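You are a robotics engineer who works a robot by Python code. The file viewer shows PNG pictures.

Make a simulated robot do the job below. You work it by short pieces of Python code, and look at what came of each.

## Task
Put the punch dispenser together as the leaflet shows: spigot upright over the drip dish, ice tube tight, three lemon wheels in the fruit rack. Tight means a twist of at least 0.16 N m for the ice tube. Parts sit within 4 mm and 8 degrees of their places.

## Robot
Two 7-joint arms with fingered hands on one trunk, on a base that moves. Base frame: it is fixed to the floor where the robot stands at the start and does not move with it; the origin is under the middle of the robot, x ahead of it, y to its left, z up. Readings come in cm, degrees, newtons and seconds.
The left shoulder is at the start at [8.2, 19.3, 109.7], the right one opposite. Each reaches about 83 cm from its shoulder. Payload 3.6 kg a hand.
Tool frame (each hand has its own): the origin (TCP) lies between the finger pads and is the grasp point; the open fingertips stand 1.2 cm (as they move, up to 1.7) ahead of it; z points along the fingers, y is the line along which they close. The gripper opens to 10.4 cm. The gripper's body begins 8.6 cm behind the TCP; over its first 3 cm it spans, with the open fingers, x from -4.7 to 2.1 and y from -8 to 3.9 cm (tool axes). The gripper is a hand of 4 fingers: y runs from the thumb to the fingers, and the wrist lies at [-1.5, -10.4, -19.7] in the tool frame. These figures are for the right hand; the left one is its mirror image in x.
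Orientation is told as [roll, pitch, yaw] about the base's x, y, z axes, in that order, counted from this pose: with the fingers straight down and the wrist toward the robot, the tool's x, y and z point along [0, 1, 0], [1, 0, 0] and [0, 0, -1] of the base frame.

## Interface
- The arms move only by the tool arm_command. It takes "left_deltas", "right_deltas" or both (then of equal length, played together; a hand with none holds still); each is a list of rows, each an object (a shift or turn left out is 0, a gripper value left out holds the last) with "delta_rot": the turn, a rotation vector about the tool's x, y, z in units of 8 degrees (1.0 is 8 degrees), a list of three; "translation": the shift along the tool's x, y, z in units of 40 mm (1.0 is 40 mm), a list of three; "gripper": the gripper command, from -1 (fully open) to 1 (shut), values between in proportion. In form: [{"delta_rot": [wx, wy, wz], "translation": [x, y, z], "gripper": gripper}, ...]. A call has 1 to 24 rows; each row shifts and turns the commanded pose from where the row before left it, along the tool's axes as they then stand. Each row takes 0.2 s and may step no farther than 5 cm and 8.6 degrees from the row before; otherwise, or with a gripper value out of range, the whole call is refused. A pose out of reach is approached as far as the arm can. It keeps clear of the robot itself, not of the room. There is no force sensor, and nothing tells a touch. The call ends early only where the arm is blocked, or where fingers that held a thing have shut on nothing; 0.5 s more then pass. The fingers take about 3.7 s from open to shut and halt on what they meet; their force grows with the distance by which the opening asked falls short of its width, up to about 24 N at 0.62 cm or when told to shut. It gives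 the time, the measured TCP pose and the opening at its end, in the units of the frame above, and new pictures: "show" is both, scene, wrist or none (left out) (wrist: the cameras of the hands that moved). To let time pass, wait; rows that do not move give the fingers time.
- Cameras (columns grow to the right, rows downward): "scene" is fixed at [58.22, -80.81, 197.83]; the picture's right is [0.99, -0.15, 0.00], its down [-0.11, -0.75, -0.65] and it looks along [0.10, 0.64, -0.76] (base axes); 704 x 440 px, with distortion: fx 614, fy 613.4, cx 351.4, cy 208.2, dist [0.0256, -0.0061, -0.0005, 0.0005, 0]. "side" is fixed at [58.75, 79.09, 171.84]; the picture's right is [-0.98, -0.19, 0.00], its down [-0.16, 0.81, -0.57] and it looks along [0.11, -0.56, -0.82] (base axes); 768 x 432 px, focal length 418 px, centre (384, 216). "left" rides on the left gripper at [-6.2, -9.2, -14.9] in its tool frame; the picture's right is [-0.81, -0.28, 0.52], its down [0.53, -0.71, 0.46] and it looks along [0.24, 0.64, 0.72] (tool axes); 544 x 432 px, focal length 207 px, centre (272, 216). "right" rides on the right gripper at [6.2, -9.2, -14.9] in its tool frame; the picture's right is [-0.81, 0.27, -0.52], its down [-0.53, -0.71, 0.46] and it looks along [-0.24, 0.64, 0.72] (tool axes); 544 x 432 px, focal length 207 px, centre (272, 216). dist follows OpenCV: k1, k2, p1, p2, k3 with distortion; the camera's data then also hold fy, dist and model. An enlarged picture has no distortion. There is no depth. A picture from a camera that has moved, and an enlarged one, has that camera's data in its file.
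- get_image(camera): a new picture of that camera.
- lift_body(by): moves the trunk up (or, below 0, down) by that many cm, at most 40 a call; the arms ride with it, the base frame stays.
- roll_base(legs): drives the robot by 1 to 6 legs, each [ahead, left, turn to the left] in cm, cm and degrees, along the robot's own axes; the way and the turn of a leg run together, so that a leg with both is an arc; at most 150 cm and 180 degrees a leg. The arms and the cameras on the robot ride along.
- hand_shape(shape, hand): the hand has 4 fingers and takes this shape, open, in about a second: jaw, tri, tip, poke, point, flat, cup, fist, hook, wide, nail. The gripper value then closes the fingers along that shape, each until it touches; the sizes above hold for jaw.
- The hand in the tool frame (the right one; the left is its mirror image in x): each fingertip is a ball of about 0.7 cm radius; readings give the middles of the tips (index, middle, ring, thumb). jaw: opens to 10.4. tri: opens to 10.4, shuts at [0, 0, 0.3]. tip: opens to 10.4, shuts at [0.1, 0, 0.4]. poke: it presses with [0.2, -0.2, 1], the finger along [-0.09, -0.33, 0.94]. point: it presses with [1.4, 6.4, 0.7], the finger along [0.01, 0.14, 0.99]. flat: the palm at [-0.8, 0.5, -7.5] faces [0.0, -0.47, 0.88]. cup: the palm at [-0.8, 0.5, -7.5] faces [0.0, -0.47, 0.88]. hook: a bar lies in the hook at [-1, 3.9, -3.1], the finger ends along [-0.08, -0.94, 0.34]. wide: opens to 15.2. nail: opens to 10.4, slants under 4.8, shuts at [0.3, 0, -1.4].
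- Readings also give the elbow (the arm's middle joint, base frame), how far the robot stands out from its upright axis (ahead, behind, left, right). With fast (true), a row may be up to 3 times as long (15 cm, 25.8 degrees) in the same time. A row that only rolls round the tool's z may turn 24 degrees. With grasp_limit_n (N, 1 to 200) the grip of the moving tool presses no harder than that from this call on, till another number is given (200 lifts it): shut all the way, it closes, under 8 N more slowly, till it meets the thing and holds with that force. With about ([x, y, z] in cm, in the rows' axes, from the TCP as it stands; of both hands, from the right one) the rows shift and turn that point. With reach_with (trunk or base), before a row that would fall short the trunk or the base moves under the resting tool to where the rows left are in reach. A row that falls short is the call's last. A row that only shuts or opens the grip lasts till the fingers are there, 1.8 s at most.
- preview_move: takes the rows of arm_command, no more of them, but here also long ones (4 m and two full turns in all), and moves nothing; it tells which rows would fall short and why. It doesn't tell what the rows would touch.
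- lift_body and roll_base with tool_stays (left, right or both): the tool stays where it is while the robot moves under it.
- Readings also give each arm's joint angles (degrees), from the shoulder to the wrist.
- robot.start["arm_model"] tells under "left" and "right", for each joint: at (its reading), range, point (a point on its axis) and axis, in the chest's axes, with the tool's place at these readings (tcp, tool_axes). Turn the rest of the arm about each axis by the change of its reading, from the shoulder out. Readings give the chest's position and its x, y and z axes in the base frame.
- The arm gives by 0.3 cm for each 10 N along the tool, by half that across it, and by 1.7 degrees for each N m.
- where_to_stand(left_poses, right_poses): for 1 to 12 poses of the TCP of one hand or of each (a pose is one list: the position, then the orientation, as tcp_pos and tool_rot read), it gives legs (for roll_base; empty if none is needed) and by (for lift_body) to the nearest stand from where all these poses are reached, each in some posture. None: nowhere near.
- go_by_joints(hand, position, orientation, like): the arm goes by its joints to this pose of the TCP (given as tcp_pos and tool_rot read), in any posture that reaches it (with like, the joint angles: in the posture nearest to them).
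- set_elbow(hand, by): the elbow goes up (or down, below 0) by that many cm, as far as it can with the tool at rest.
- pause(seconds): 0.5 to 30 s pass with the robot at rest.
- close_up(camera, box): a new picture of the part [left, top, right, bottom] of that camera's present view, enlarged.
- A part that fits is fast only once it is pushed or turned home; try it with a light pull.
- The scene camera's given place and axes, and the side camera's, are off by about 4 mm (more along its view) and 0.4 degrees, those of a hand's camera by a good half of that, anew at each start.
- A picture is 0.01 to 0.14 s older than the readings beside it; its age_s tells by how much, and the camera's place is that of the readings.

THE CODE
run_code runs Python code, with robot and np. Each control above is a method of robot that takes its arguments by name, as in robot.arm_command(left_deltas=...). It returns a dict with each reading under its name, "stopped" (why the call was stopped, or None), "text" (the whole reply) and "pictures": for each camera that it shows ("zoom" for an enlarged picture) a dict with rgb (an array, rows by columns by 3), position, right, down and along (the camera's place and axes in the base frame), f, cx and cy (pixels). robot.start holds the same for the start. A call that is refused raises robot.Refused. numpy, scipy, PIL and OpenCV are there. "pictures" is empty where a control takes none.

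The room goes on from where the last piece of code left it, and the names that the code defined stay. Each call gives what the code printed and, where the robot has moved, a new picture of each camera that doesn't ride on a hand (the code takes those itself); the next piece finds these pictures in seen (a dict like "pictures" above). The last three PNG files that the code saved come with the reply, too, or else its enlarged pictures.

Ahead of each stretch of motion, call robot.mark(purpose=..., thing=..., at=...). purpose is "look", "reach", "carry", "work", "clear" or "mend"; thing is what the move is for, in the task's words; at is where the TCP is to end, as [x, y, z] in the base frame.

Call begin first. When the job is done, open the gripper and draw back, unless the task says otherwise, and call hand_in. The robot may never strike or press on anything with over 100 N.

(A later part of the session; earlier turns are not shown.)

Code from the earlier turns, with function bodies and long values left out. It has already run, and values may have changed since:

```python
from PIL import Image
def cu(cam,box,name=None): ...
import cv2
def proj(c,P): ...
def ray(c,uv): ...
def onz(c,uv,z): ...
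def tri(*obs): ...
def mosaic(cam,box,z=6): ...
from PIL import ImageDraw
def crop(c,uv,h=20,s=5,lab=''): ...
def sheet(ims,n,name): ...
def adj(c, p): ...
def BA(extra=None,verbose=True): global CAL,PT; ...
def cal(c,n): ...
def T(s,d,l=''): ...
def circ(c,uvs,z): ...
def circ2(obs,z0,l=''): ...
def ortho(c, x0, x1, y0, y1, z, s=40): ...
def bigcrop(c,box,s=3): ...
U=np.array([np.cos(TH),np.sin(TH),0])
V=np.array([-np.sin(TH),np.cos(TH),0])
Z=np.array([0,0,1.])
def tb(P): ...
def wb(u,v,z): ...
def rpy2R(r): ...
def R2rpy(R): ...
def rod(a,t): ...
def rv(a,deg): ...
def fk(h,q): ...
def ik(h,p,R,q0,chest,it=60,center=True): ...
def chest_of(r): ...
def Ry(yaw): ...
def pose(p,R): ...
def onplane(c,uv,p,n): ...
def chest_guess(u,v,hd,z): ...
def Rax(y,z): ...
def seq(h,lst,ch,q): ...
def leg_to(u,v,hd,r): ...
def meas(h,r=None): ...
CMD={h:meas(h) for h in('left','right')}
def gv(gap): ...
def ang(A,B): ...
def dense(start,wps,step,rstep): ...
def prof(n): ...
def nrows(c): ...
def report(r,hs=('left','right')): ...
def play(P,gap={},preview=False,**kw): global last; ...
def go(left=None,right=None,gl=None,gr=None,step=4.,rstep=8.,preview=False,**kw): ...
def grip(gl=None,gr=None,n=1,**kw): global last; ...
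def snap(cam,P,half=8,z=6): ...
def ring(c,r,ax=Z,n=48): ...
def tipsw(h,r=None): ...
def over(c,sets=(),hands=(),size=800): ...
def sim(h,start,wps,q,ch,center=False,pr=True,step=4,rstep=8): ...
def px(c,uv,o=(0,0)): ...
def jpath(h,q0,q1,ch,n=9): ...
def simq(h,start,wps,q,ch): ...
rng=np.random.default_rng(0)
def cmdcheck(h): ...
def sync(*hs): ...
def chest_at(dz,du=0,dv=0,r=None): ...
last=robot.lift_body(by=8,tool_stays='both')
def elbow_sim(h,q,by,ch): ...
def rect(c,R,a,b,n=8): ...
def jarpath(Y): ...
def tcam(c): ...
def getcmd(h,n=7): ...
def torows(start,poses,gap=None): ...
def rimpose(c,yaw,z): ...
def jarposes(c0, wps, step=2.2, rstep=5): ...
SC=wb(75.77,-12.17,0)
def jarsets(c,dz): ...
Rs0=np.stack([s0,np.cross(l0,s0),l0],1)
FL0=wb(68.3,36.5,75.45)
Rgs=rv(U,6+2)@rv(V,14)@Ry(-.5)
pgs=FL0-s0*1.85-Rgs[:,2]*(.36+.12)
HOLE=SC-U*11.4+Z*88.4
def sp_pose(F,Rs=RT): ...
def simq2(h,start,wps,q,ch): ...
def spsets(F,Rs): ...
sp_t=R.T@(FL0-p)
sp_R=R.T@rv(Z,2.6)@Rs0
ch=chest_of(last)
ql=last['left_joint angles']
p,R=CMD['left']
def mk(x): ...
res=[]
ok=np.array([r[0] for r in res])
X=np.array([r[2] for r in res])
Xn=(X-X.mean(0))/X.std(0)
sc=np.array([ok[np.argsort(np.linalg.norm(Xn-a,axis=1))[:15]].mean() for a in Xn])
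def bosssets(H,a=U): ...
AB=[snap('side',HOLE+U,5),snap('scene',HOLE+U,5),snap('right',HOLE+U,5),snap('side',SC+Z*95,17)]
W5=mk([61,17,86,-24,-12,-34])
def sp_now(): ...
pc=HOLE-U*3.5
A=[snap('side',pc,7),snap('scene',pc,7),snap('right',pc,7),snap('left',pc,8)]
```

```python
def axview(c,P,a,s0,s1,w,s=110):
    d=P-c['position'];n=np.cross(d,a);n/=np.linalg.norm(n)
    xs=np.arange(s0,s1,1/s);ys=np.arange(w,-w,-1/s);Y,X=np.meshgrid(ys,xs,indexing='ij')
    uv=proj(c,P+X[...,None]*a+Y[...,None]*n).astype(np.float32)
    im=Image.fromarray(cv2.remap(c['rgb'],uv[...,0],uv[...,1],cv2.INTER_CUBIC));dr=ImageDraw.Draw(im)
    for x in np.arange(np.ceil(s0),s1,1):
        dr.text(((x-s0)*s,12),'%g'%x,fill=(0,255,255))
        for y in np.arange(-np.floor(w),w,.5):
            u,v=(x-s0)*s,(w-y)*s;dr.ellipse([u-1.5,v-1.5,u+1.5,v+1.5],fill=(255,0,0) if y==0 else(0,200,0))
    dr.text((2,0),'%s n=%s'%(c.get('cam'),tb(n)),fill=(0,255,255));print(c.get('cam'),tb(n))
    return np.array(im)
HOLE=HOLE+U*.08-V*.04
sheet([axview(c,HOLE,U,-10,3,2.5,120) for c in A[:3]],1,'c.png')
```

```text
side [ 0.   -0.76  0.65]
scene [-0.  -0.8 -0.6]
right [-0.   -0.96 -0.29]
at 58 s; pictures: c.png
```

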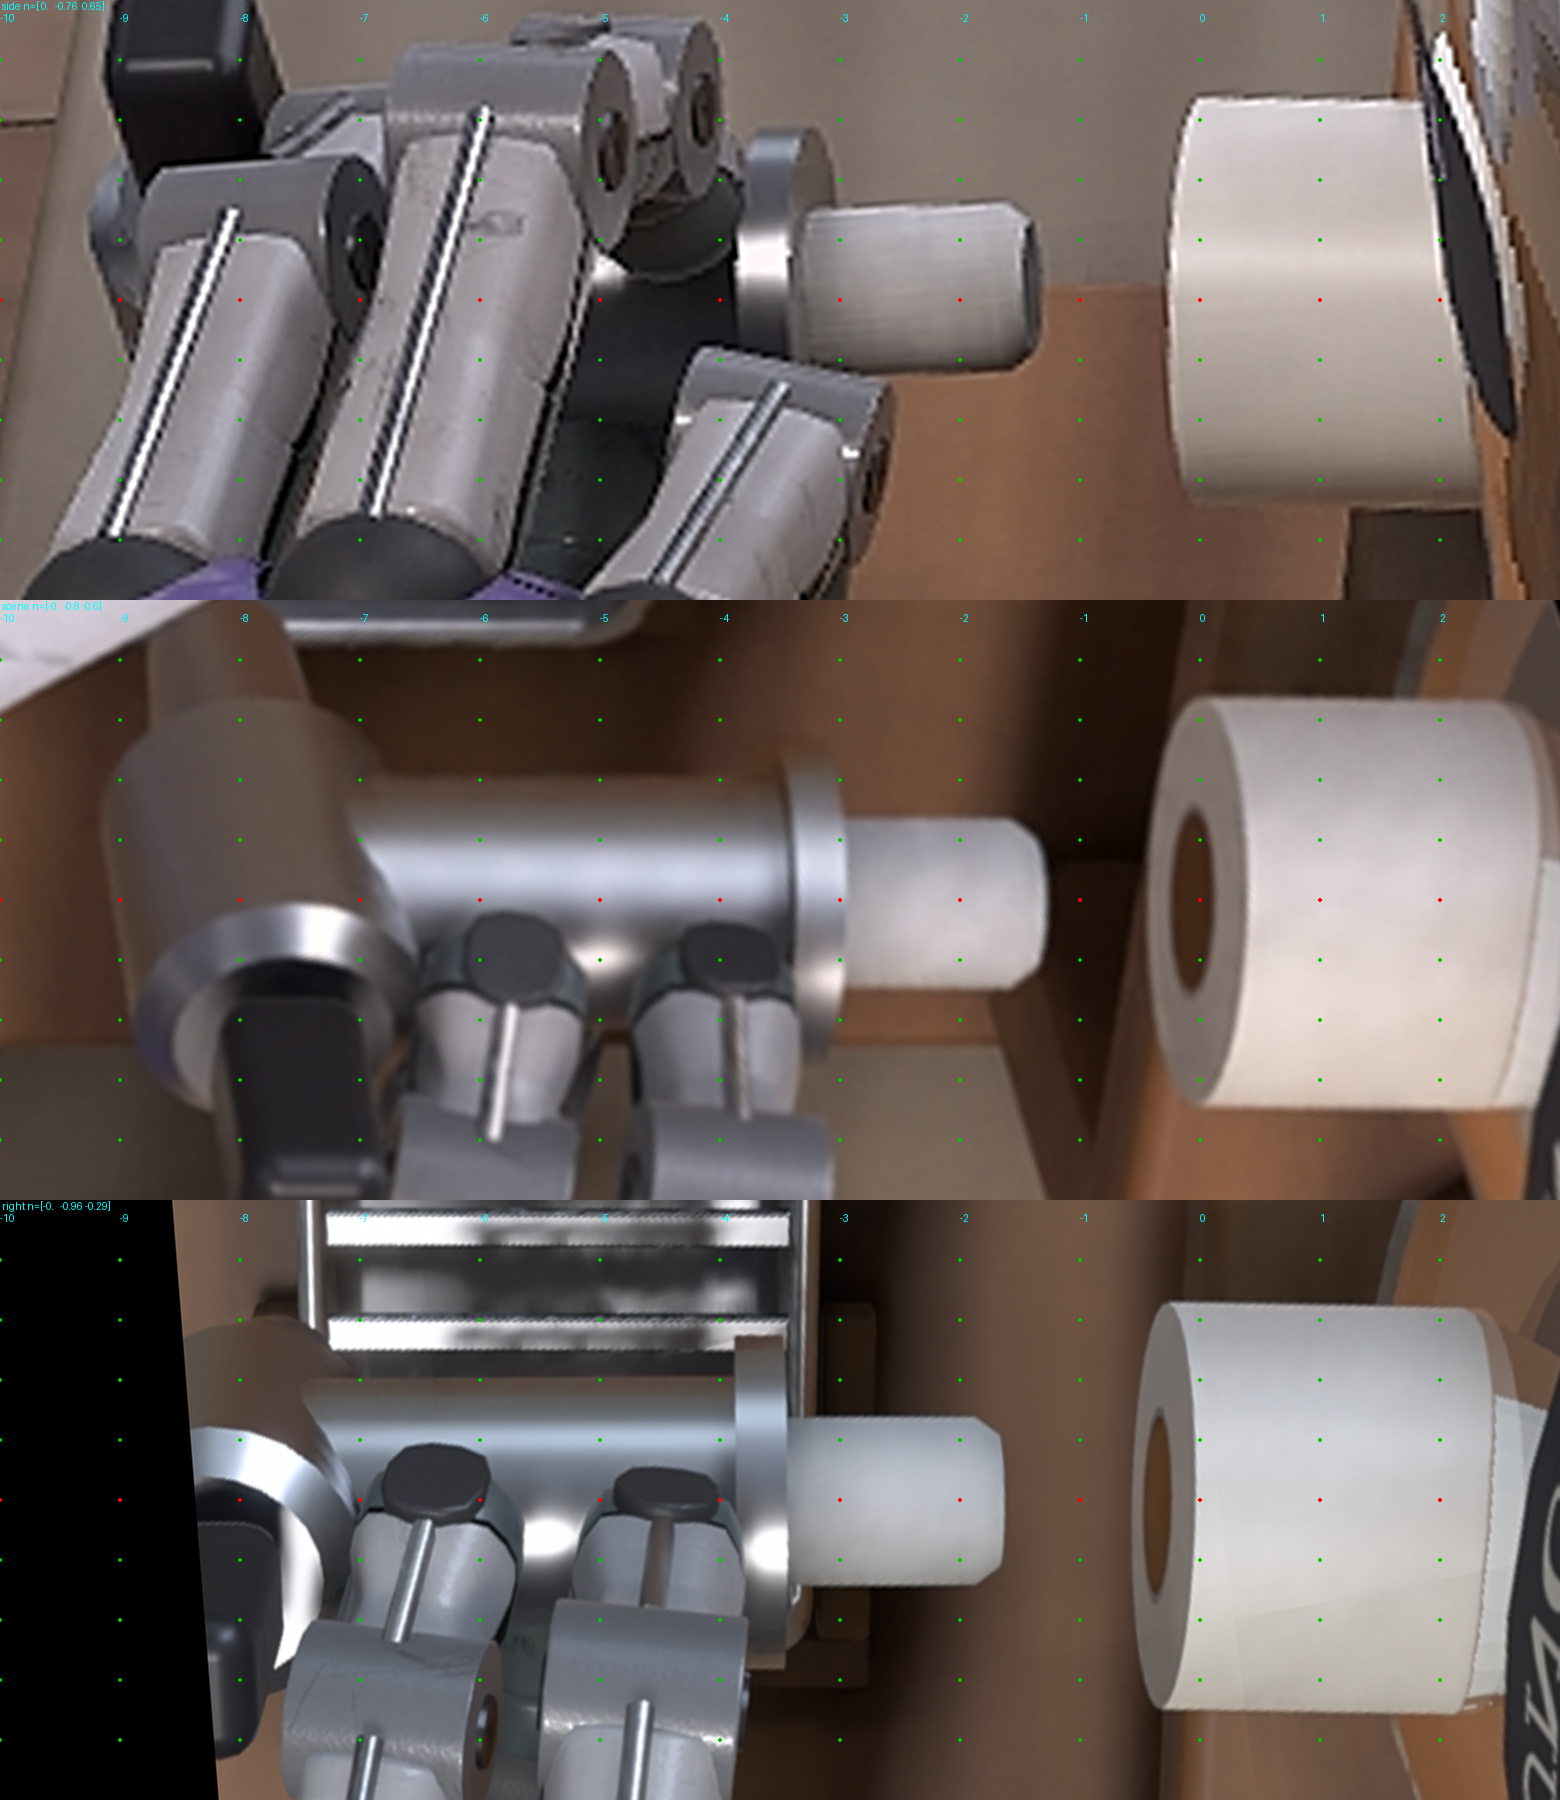

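```python
P,e=tri((A[0],px(A[0],(660,259))),(A[1],px(A[1],(955,345),(800,0))));print('lever top',tb(P-HOLE),e)
Bc=HOLE-U*7.85
B=[snap('side',Bc,6),snap('scene',Bc,6),snap('right',Bc,6),snap('left',Bc,6)]
sheet([axview(c,Bc,Z,-4.5,5,2.5,100) for c in B],2,'c.png')
C=[snap('side',HOLE+V*10,14),snap('scene',HOLE+V*10,14),snap('right',HOLE+V*10,14,4),snap('left',HOLE+V*5,20,3)]
sheet([over(c) for c in C],2,'d.png')
```

```text
lever top [-7.91  0.33  3.86] [0.06, 0.06]
side [-0.95  0.3   0.  ]
scene [ 0.96 -0.28  0.  ]
right [0.95 0.3  0.  ]
left [-0.96 -0.29  0.  ]
at 58 s; pictures: c.png, d.png
```

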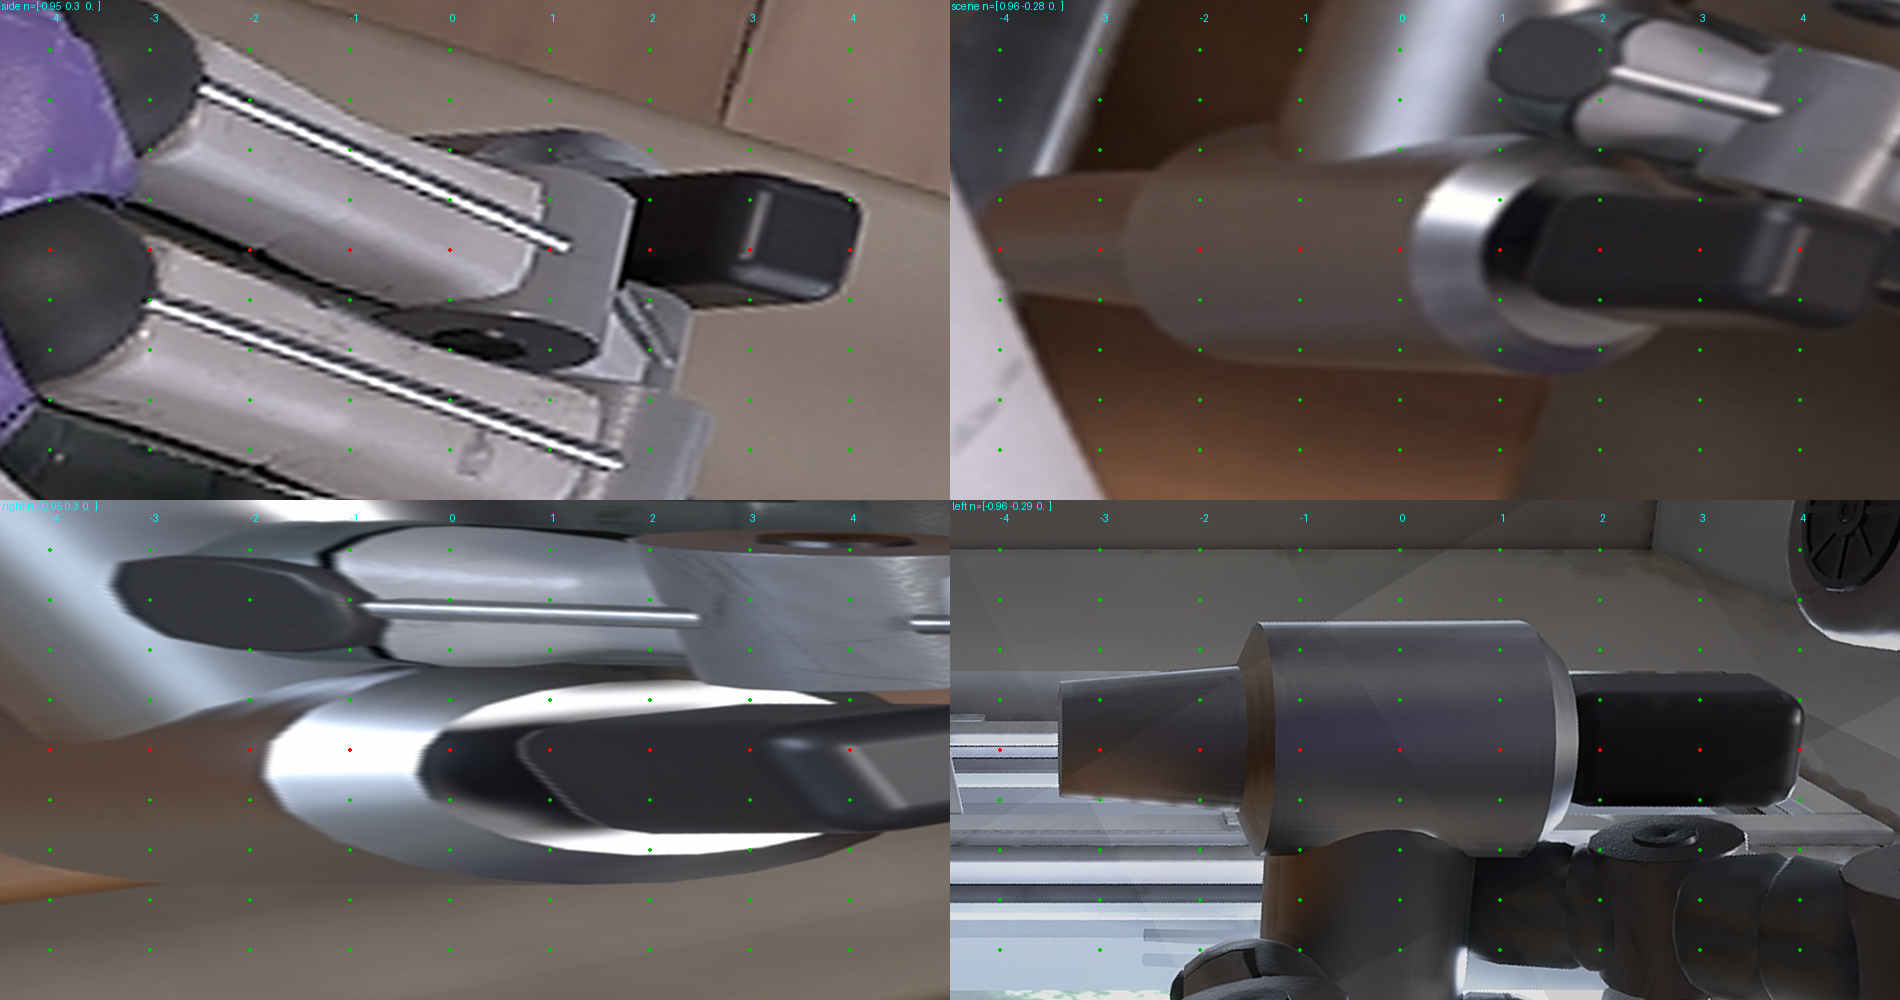

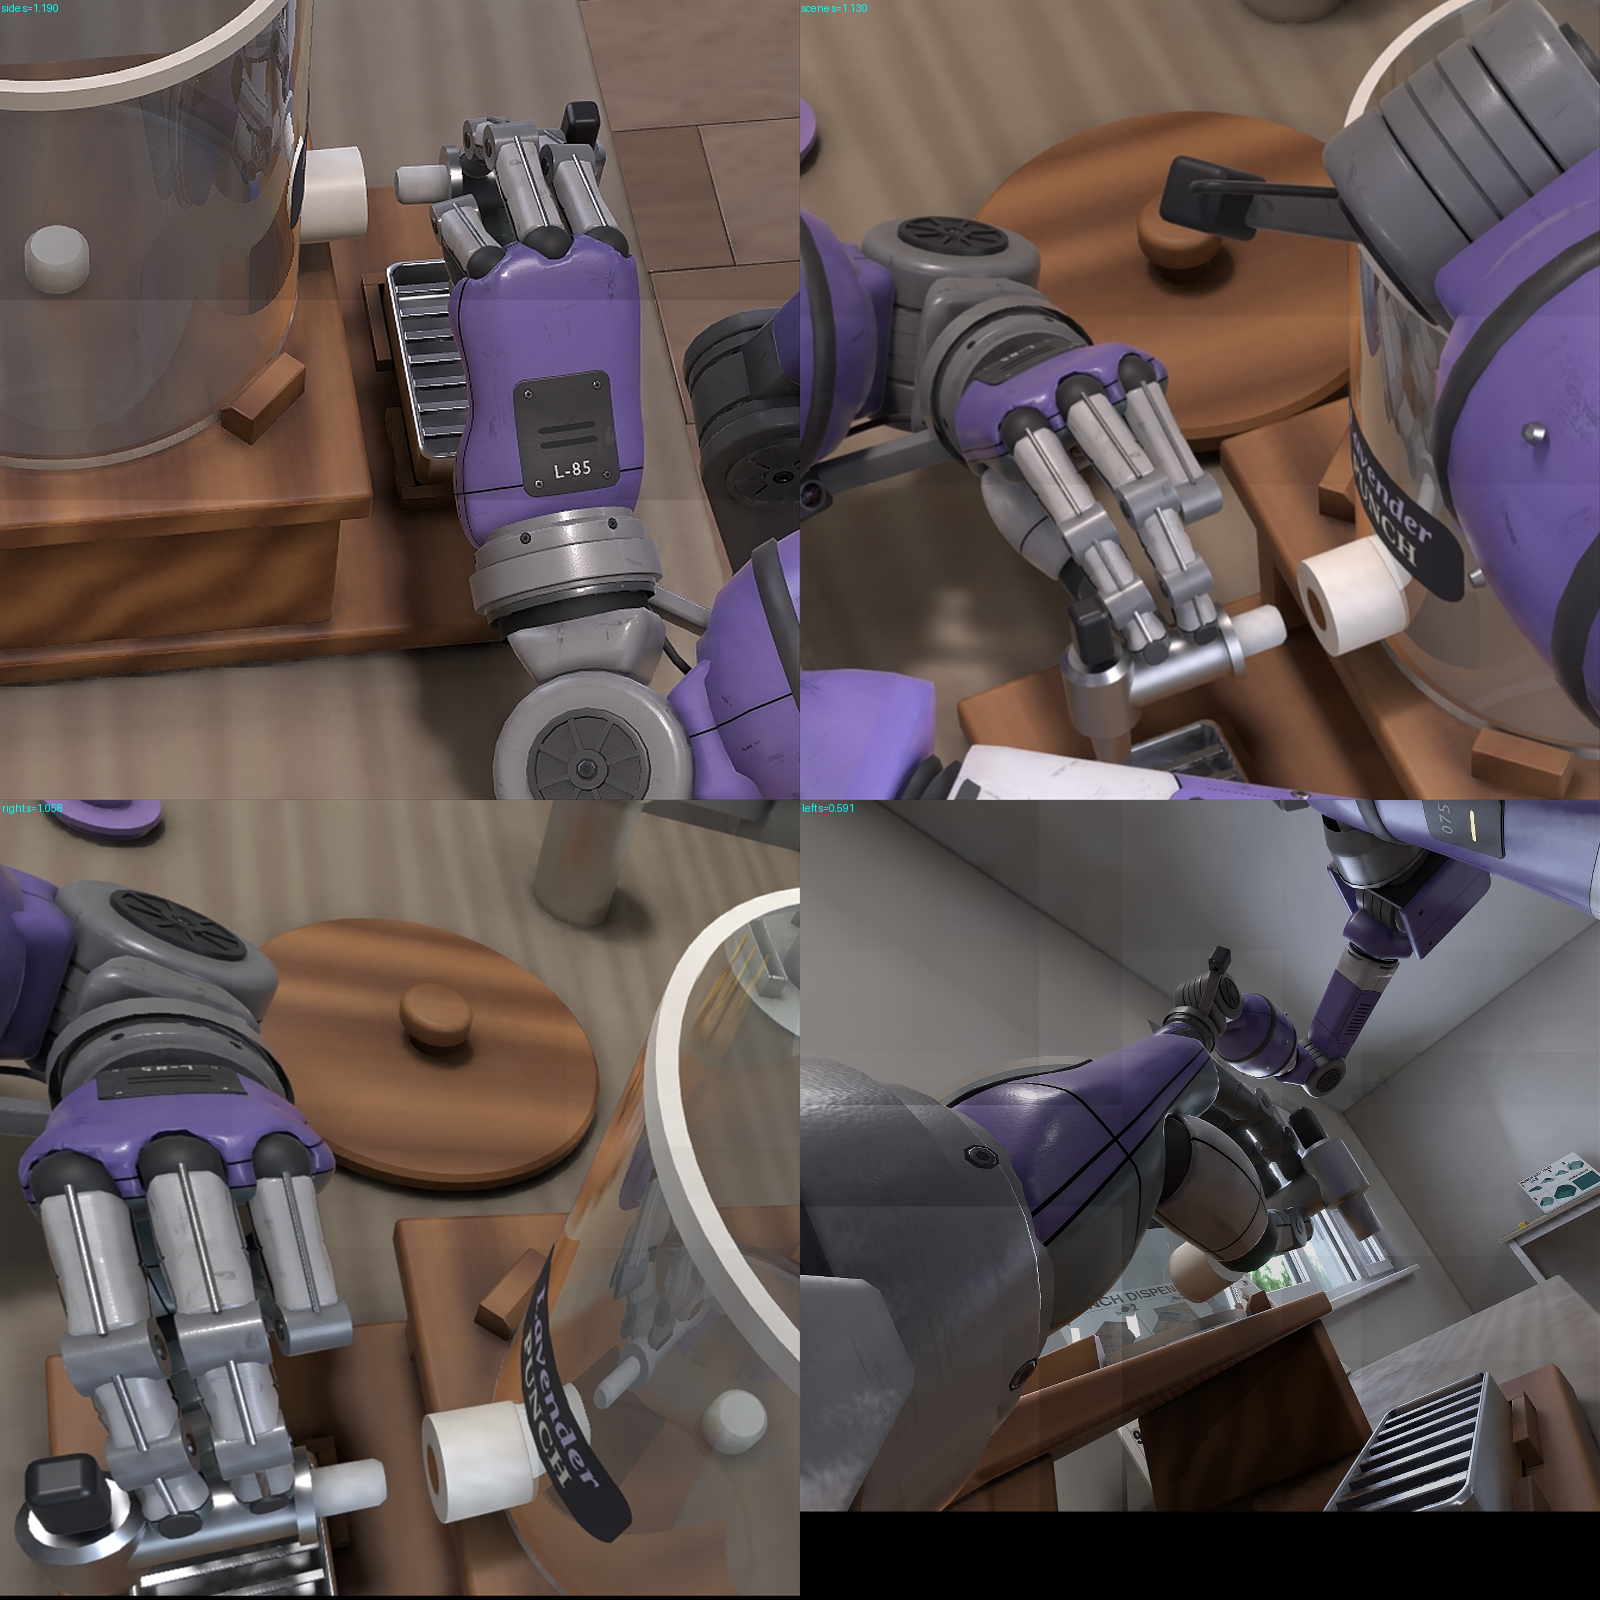

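```python
def about(h,P,Q,d):
    p,R=CMD[h];return P+Q@(p-P)+d,Q@R
tip=HOLE-U*1.4-V*.055+Z*.106
tipc=tip+(CMD['left'][0]-meas('left')[0])
go(left=[about('left',tipc,rv(Z,1.4)@rv(V,1.4)@rv(U,5.2),U*1.1+V*.055-Z*.08)],step=.6,rstep=3)
pc=HOLE-U*3
A=[snap('side',pc,7),snap('scene',pc,7),snap('right',pc,8)]
sheet([axview(c,HOLE,U,-10,3,2.5,120) for c in A[:3]],1,'c.png')
```

```text
t 58.9 stopped None chest [37.88, -10.39, 127.42]
left pos [60.88  6.31 88.46] tb [ 60.11 -11.56  88.46] rot [6.2, -71.0, -71.9] gap 1.68 err [0.12 0.12 0.05] [-0.07 -0.33 -0.04]
   q [6.3, 18.5, -0.3, 80.5, 127.6, -92.5, -111.8] elb [32.45  8.4  97.24] tips [[-0.8, 1.42, 0.3], [0.84, 1.31, 0.28], [2.57, -0.33, -6.47], [0.15, -1.45, 0.19]]
["left joints allow a turn about the tool's z of: [80.0, -130.0]"]
side [ 0.   -0.76  0.65]
scene [-0.  -0.8 -0.6]
right [-0.   -0.96 -0.29]
at 59 s; pictures: scene, side, c.png
```

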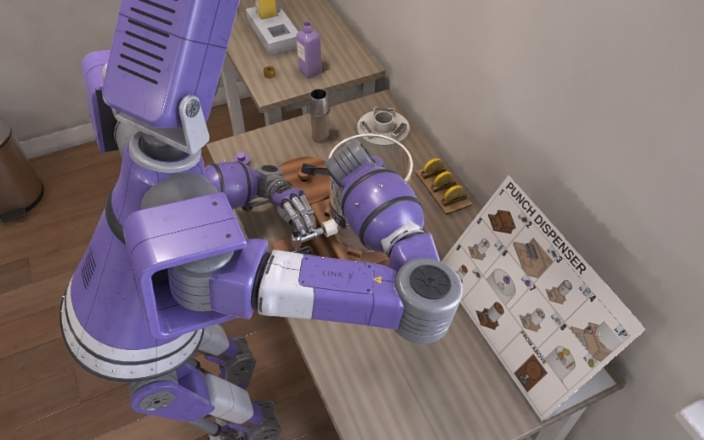

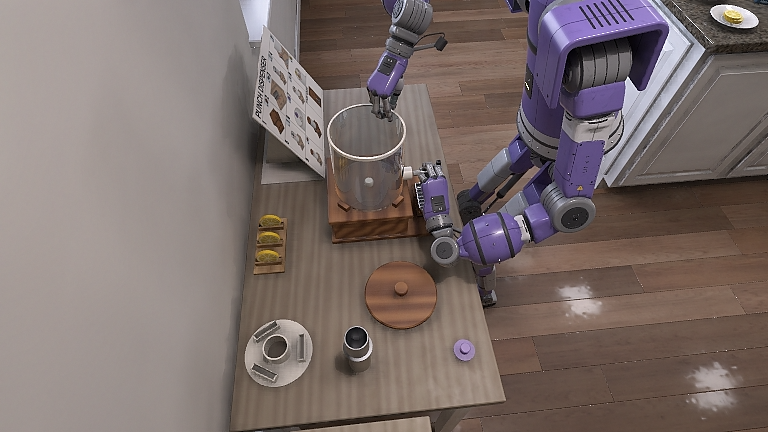

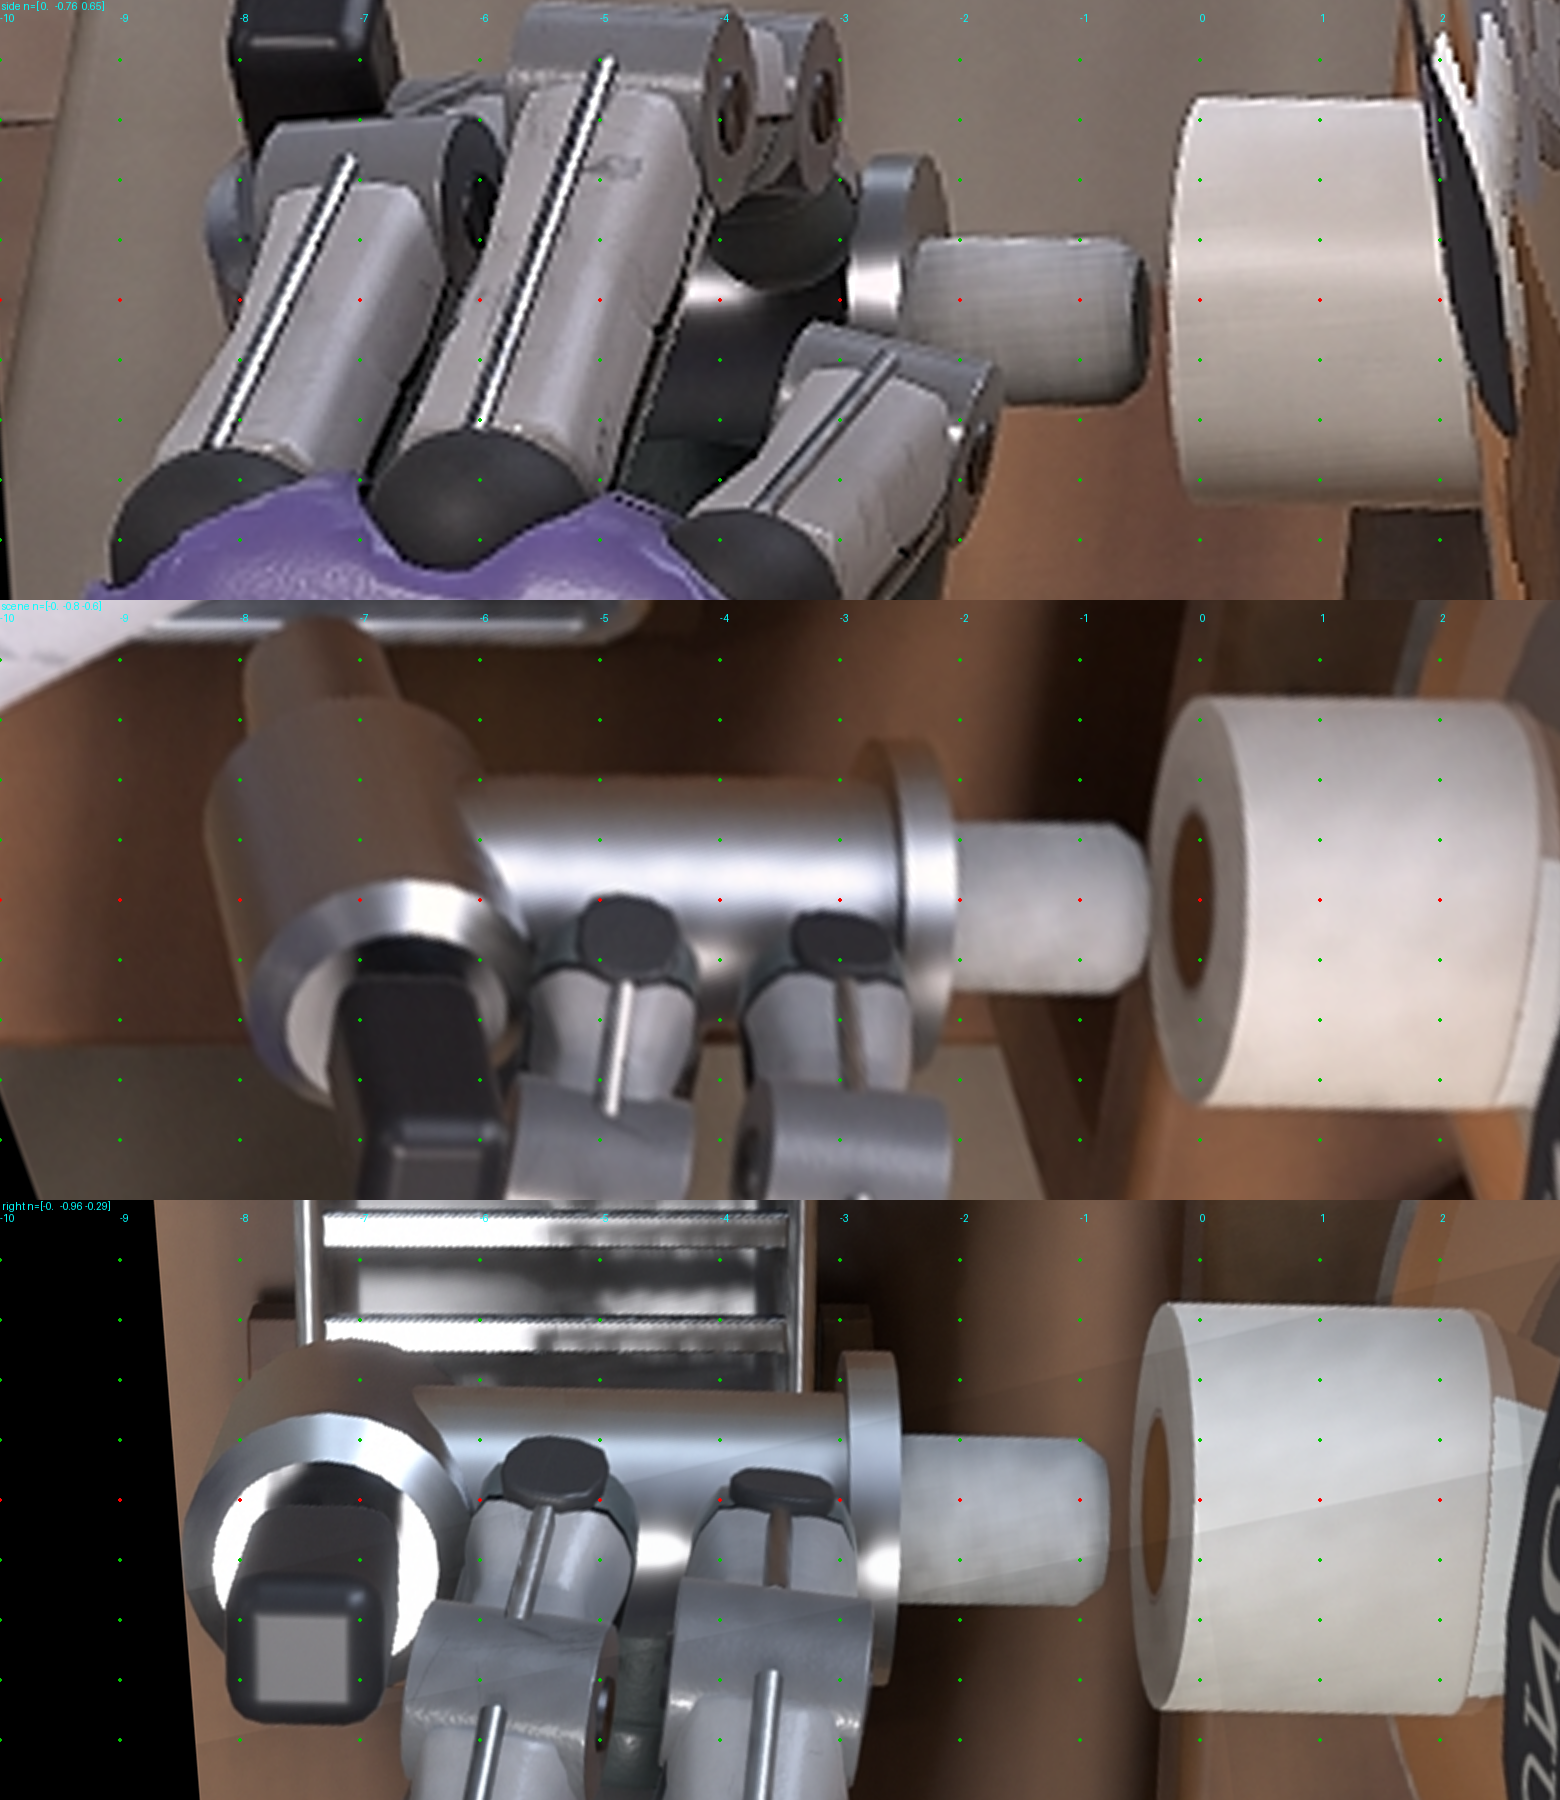

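```python
robot.mark(purpose='work',thing='spigot',at=[float(a) for a in (CMD['left'][0]+U*2.6).round(1)])
p,R=CMD['left'];ax=rv(Z,1)@U;d=-V*.14+Z*.1
go(left=[(p+ax*.3+d,R),(p+ax*2.6+d,R)],step=.4)
report(last,['right'])
A=[snap('side',pc,7),snap('scene',pc,7),snap('right',pc,8)]
sheet([axview(c,HOLE,U,-10,3,2.5,120) for c in A[:3]],1,'c.png')
```

```text
t 60.9 stopped None chest [37.59, -10.32, 127.45]
left pos [62.16  6.57 88.59] tb [ 61.41 -11.68  88.59] rot [5.3, -71.0, -72.5] gap 1.52 err [-1.11 -0.29  0.08] [-0.16 -0.05 -1.49]
   q [10.1, 18.3, -1.3, 77.4, 127.0, -93.6, -110.6] elb [34.65  8.32 96.75] tips [[-0.9, 1.52, 0.42], [0.82, 1.53, 0.25], [2.57, -0.33, -6.47], [-0.14, -1.32, 0.15]]
["left joints allow a turn about the tool's z of: [80.0, -100.0]"]
t 60.9 stopped None chest [37.59, -10.32, 127.45]
right pos [ 72.67   2.5  103.44] tb [ 70.29 -18.61 103.44] rot [-0.3, -0.7, 63.7] gap 0.0 err [0.23 0.18 0.24] [ 0.5  -0.58 -0.4 ]
   q [99.0, 36.1, -89.8, 127.2, 54.3, -64.4, 50.3] elb [ 61.7  -56.28 123.21] tips [[1.01, 0.5, 0.54], [-0.87, 0.58, 0.35], [-2.49, -0.43, -6.65], [-0.05, -0.7, 0.3]]
["left joints allow a turn about the tool's z of: [80.0, -100.0]"]
side [ 0.   -0.76  0.65]
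scene [-0.  -0.8 -0.6]
right [-0.   -0.96 -0.29]
at 61 s; pictures: scene, side, c.png
```

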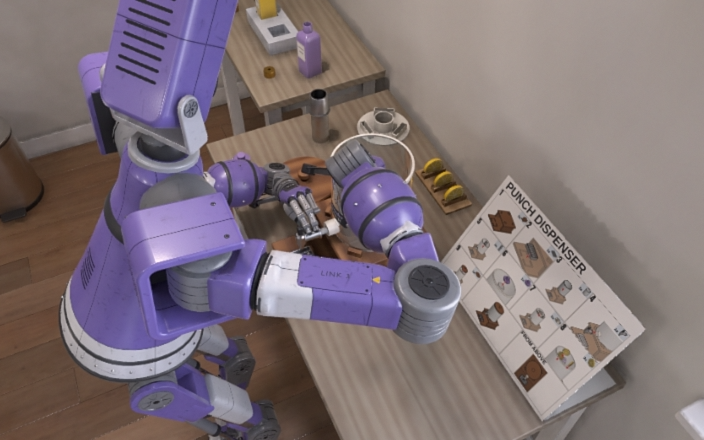

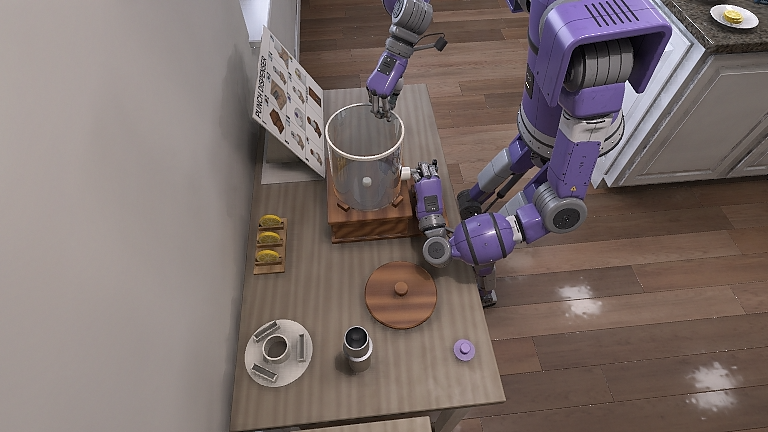

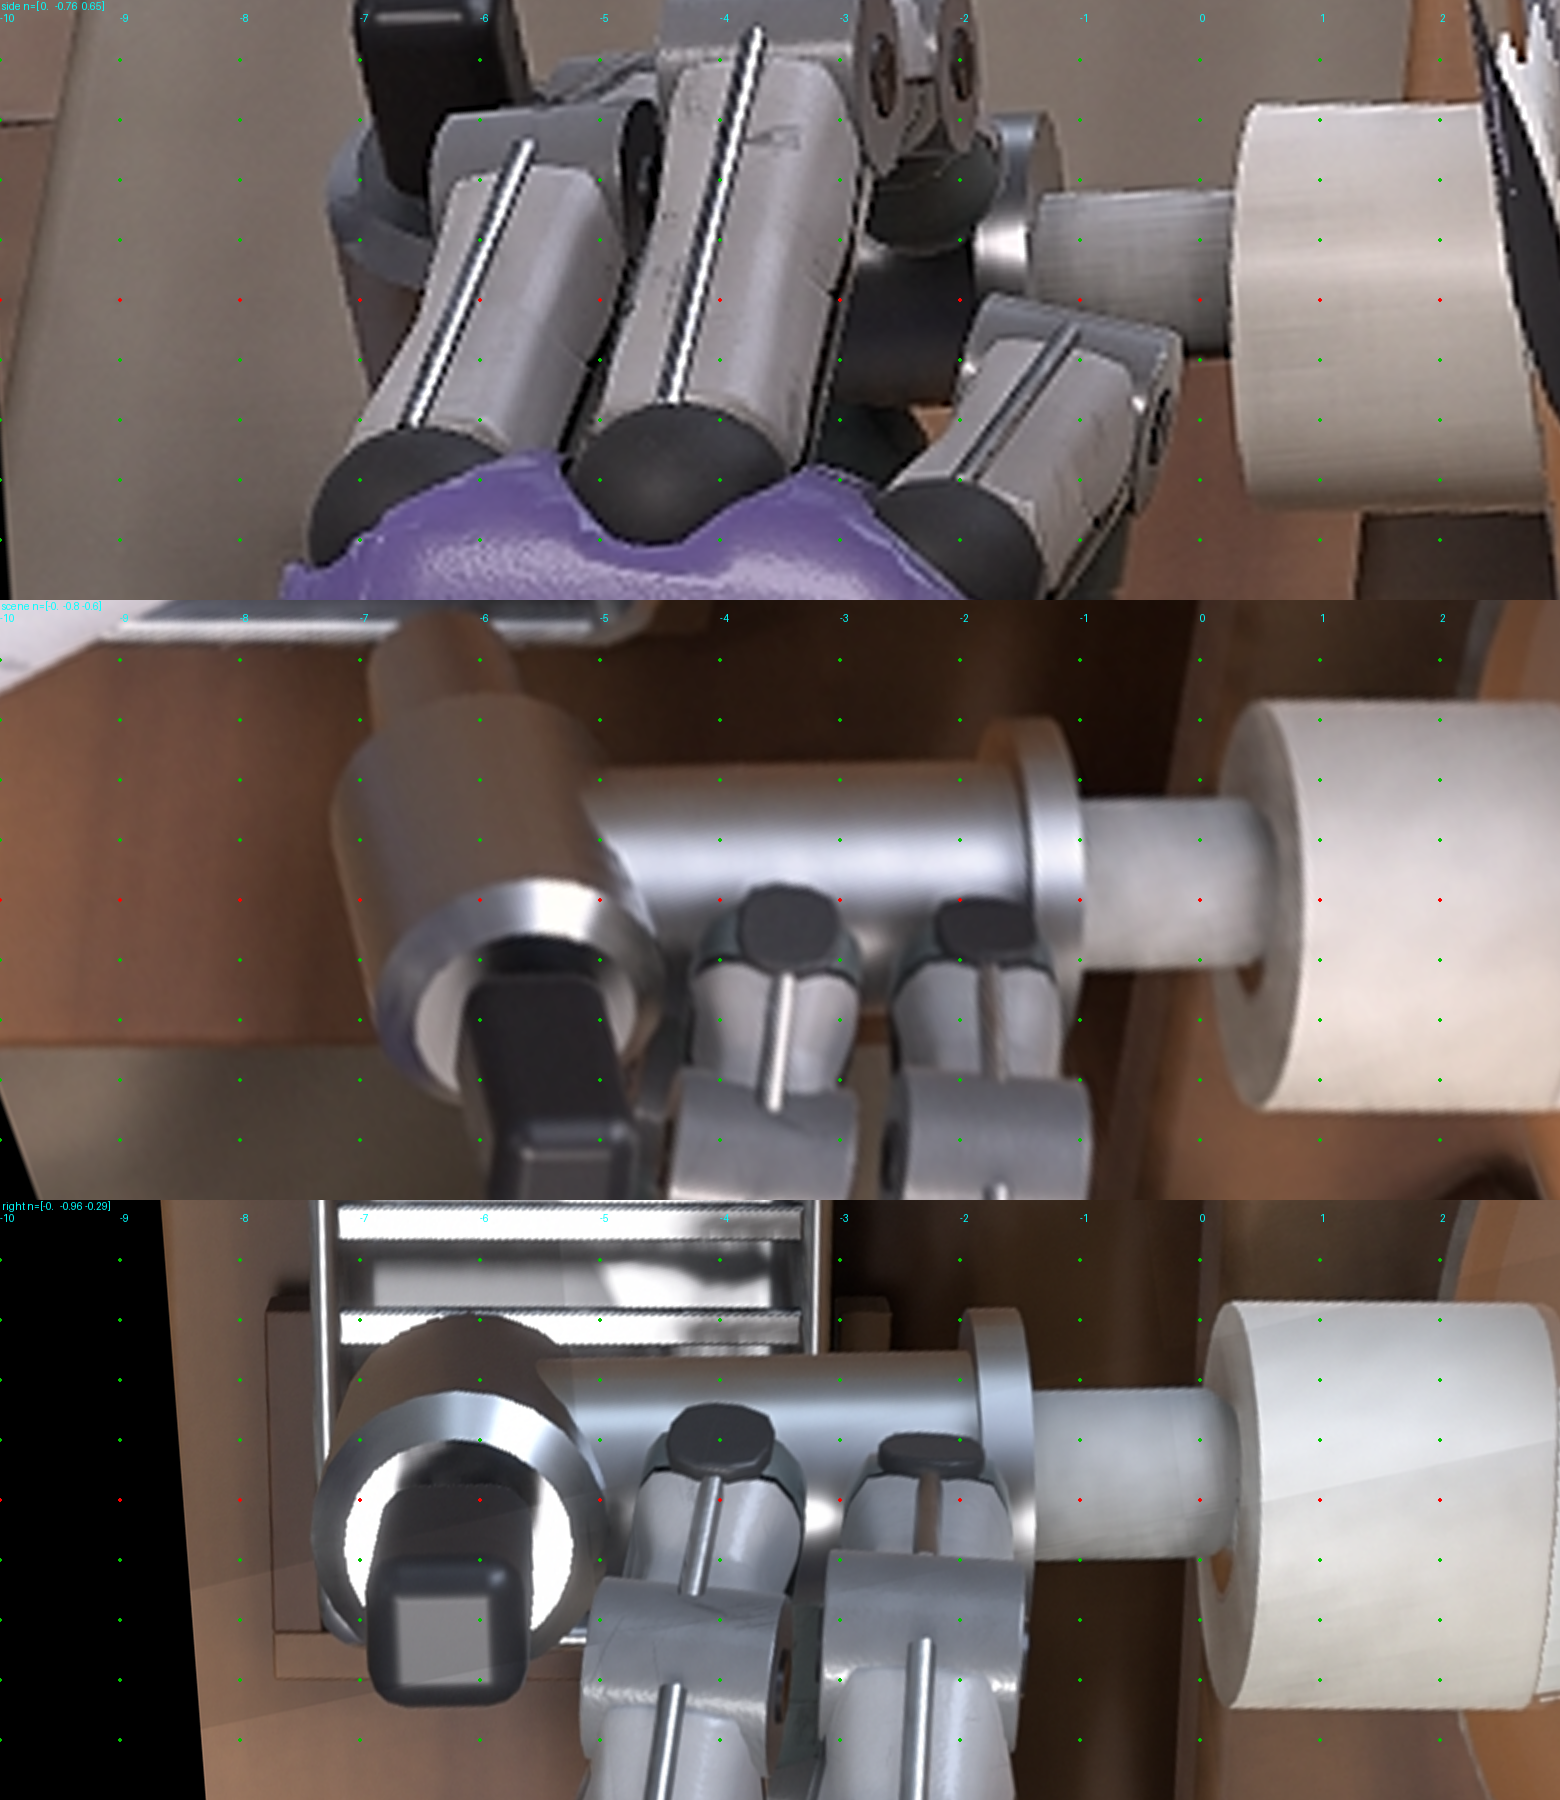

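```python
robot.mark(purpose='mend',thing='spigot',at=[float(a) for a in (CMD['left'][0]-U*1.8).round(1)])
p,R=CMD['left']
go(left=[(p-ax*1.8+V*.08-Z*.04,R)],step=.9)
report(last,['right'])
A=[snap('side',pc,7),snap('scene',pc,7),snap('right',pc,8)]
sheet([axview(c,HOLE,U,-10,3,2.5,120) for c in A[:3]],1,'c.png')
```

```text
t 62.1 stopped None chest [37.86, -10.3, 127.41]
left pos [61.48  6.42 88.51] tb [ 60.71 -11.62  88.51] rot [4.8, -70.7, -70.6] gap 1.57 err [-0.05  0.04  0.04] [ 0.07  0.2  -0.06]
   q [7.4, 18.9, -1.2, 79.8, 127.9, -91.7, -111.5] elb [33.43  8.5  97.29] tips [[-0.81, 1.42, 0.42], [1.04, 1.43, 0.25], [2.57, -0.33, -6.47], [0.01, -1.29, 0.1]]
["left joints allow a turn about the tool's z of: [80.0, -130.0]"]
t 62.1 stopped None chest [37.86, -10.3, 127.41]
right pos [ 72.53   2.44 103.33] tb [ 70.14 -18.63 103.33] rot [0.3, -0.4, 63.8] gap 0.0 err [0.09 0.12 0.13] [ 0.49  0.09 -0.3 ]
   q [99.0, 36.1, -89.8, 127.5, 54.6, -64.4, 50.5] elb [ 61.7  -56.28 123.21] tips [[1.01, 0.5, 0.54], [-0.88, 0.55, 0.3], [-2.49, -0.43, -6.65], [-0.05, -0.7, 0.3]]
["left joints allow a turn about the tool's z of: [80.0, -130.0]"]
side [ 0.   -0.76  0.65]
scene [-0.  -0.8 -0.6]
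right [ 0.   -0.96 -0.29]
at 62 s; pictures: scene, side, c.png
```

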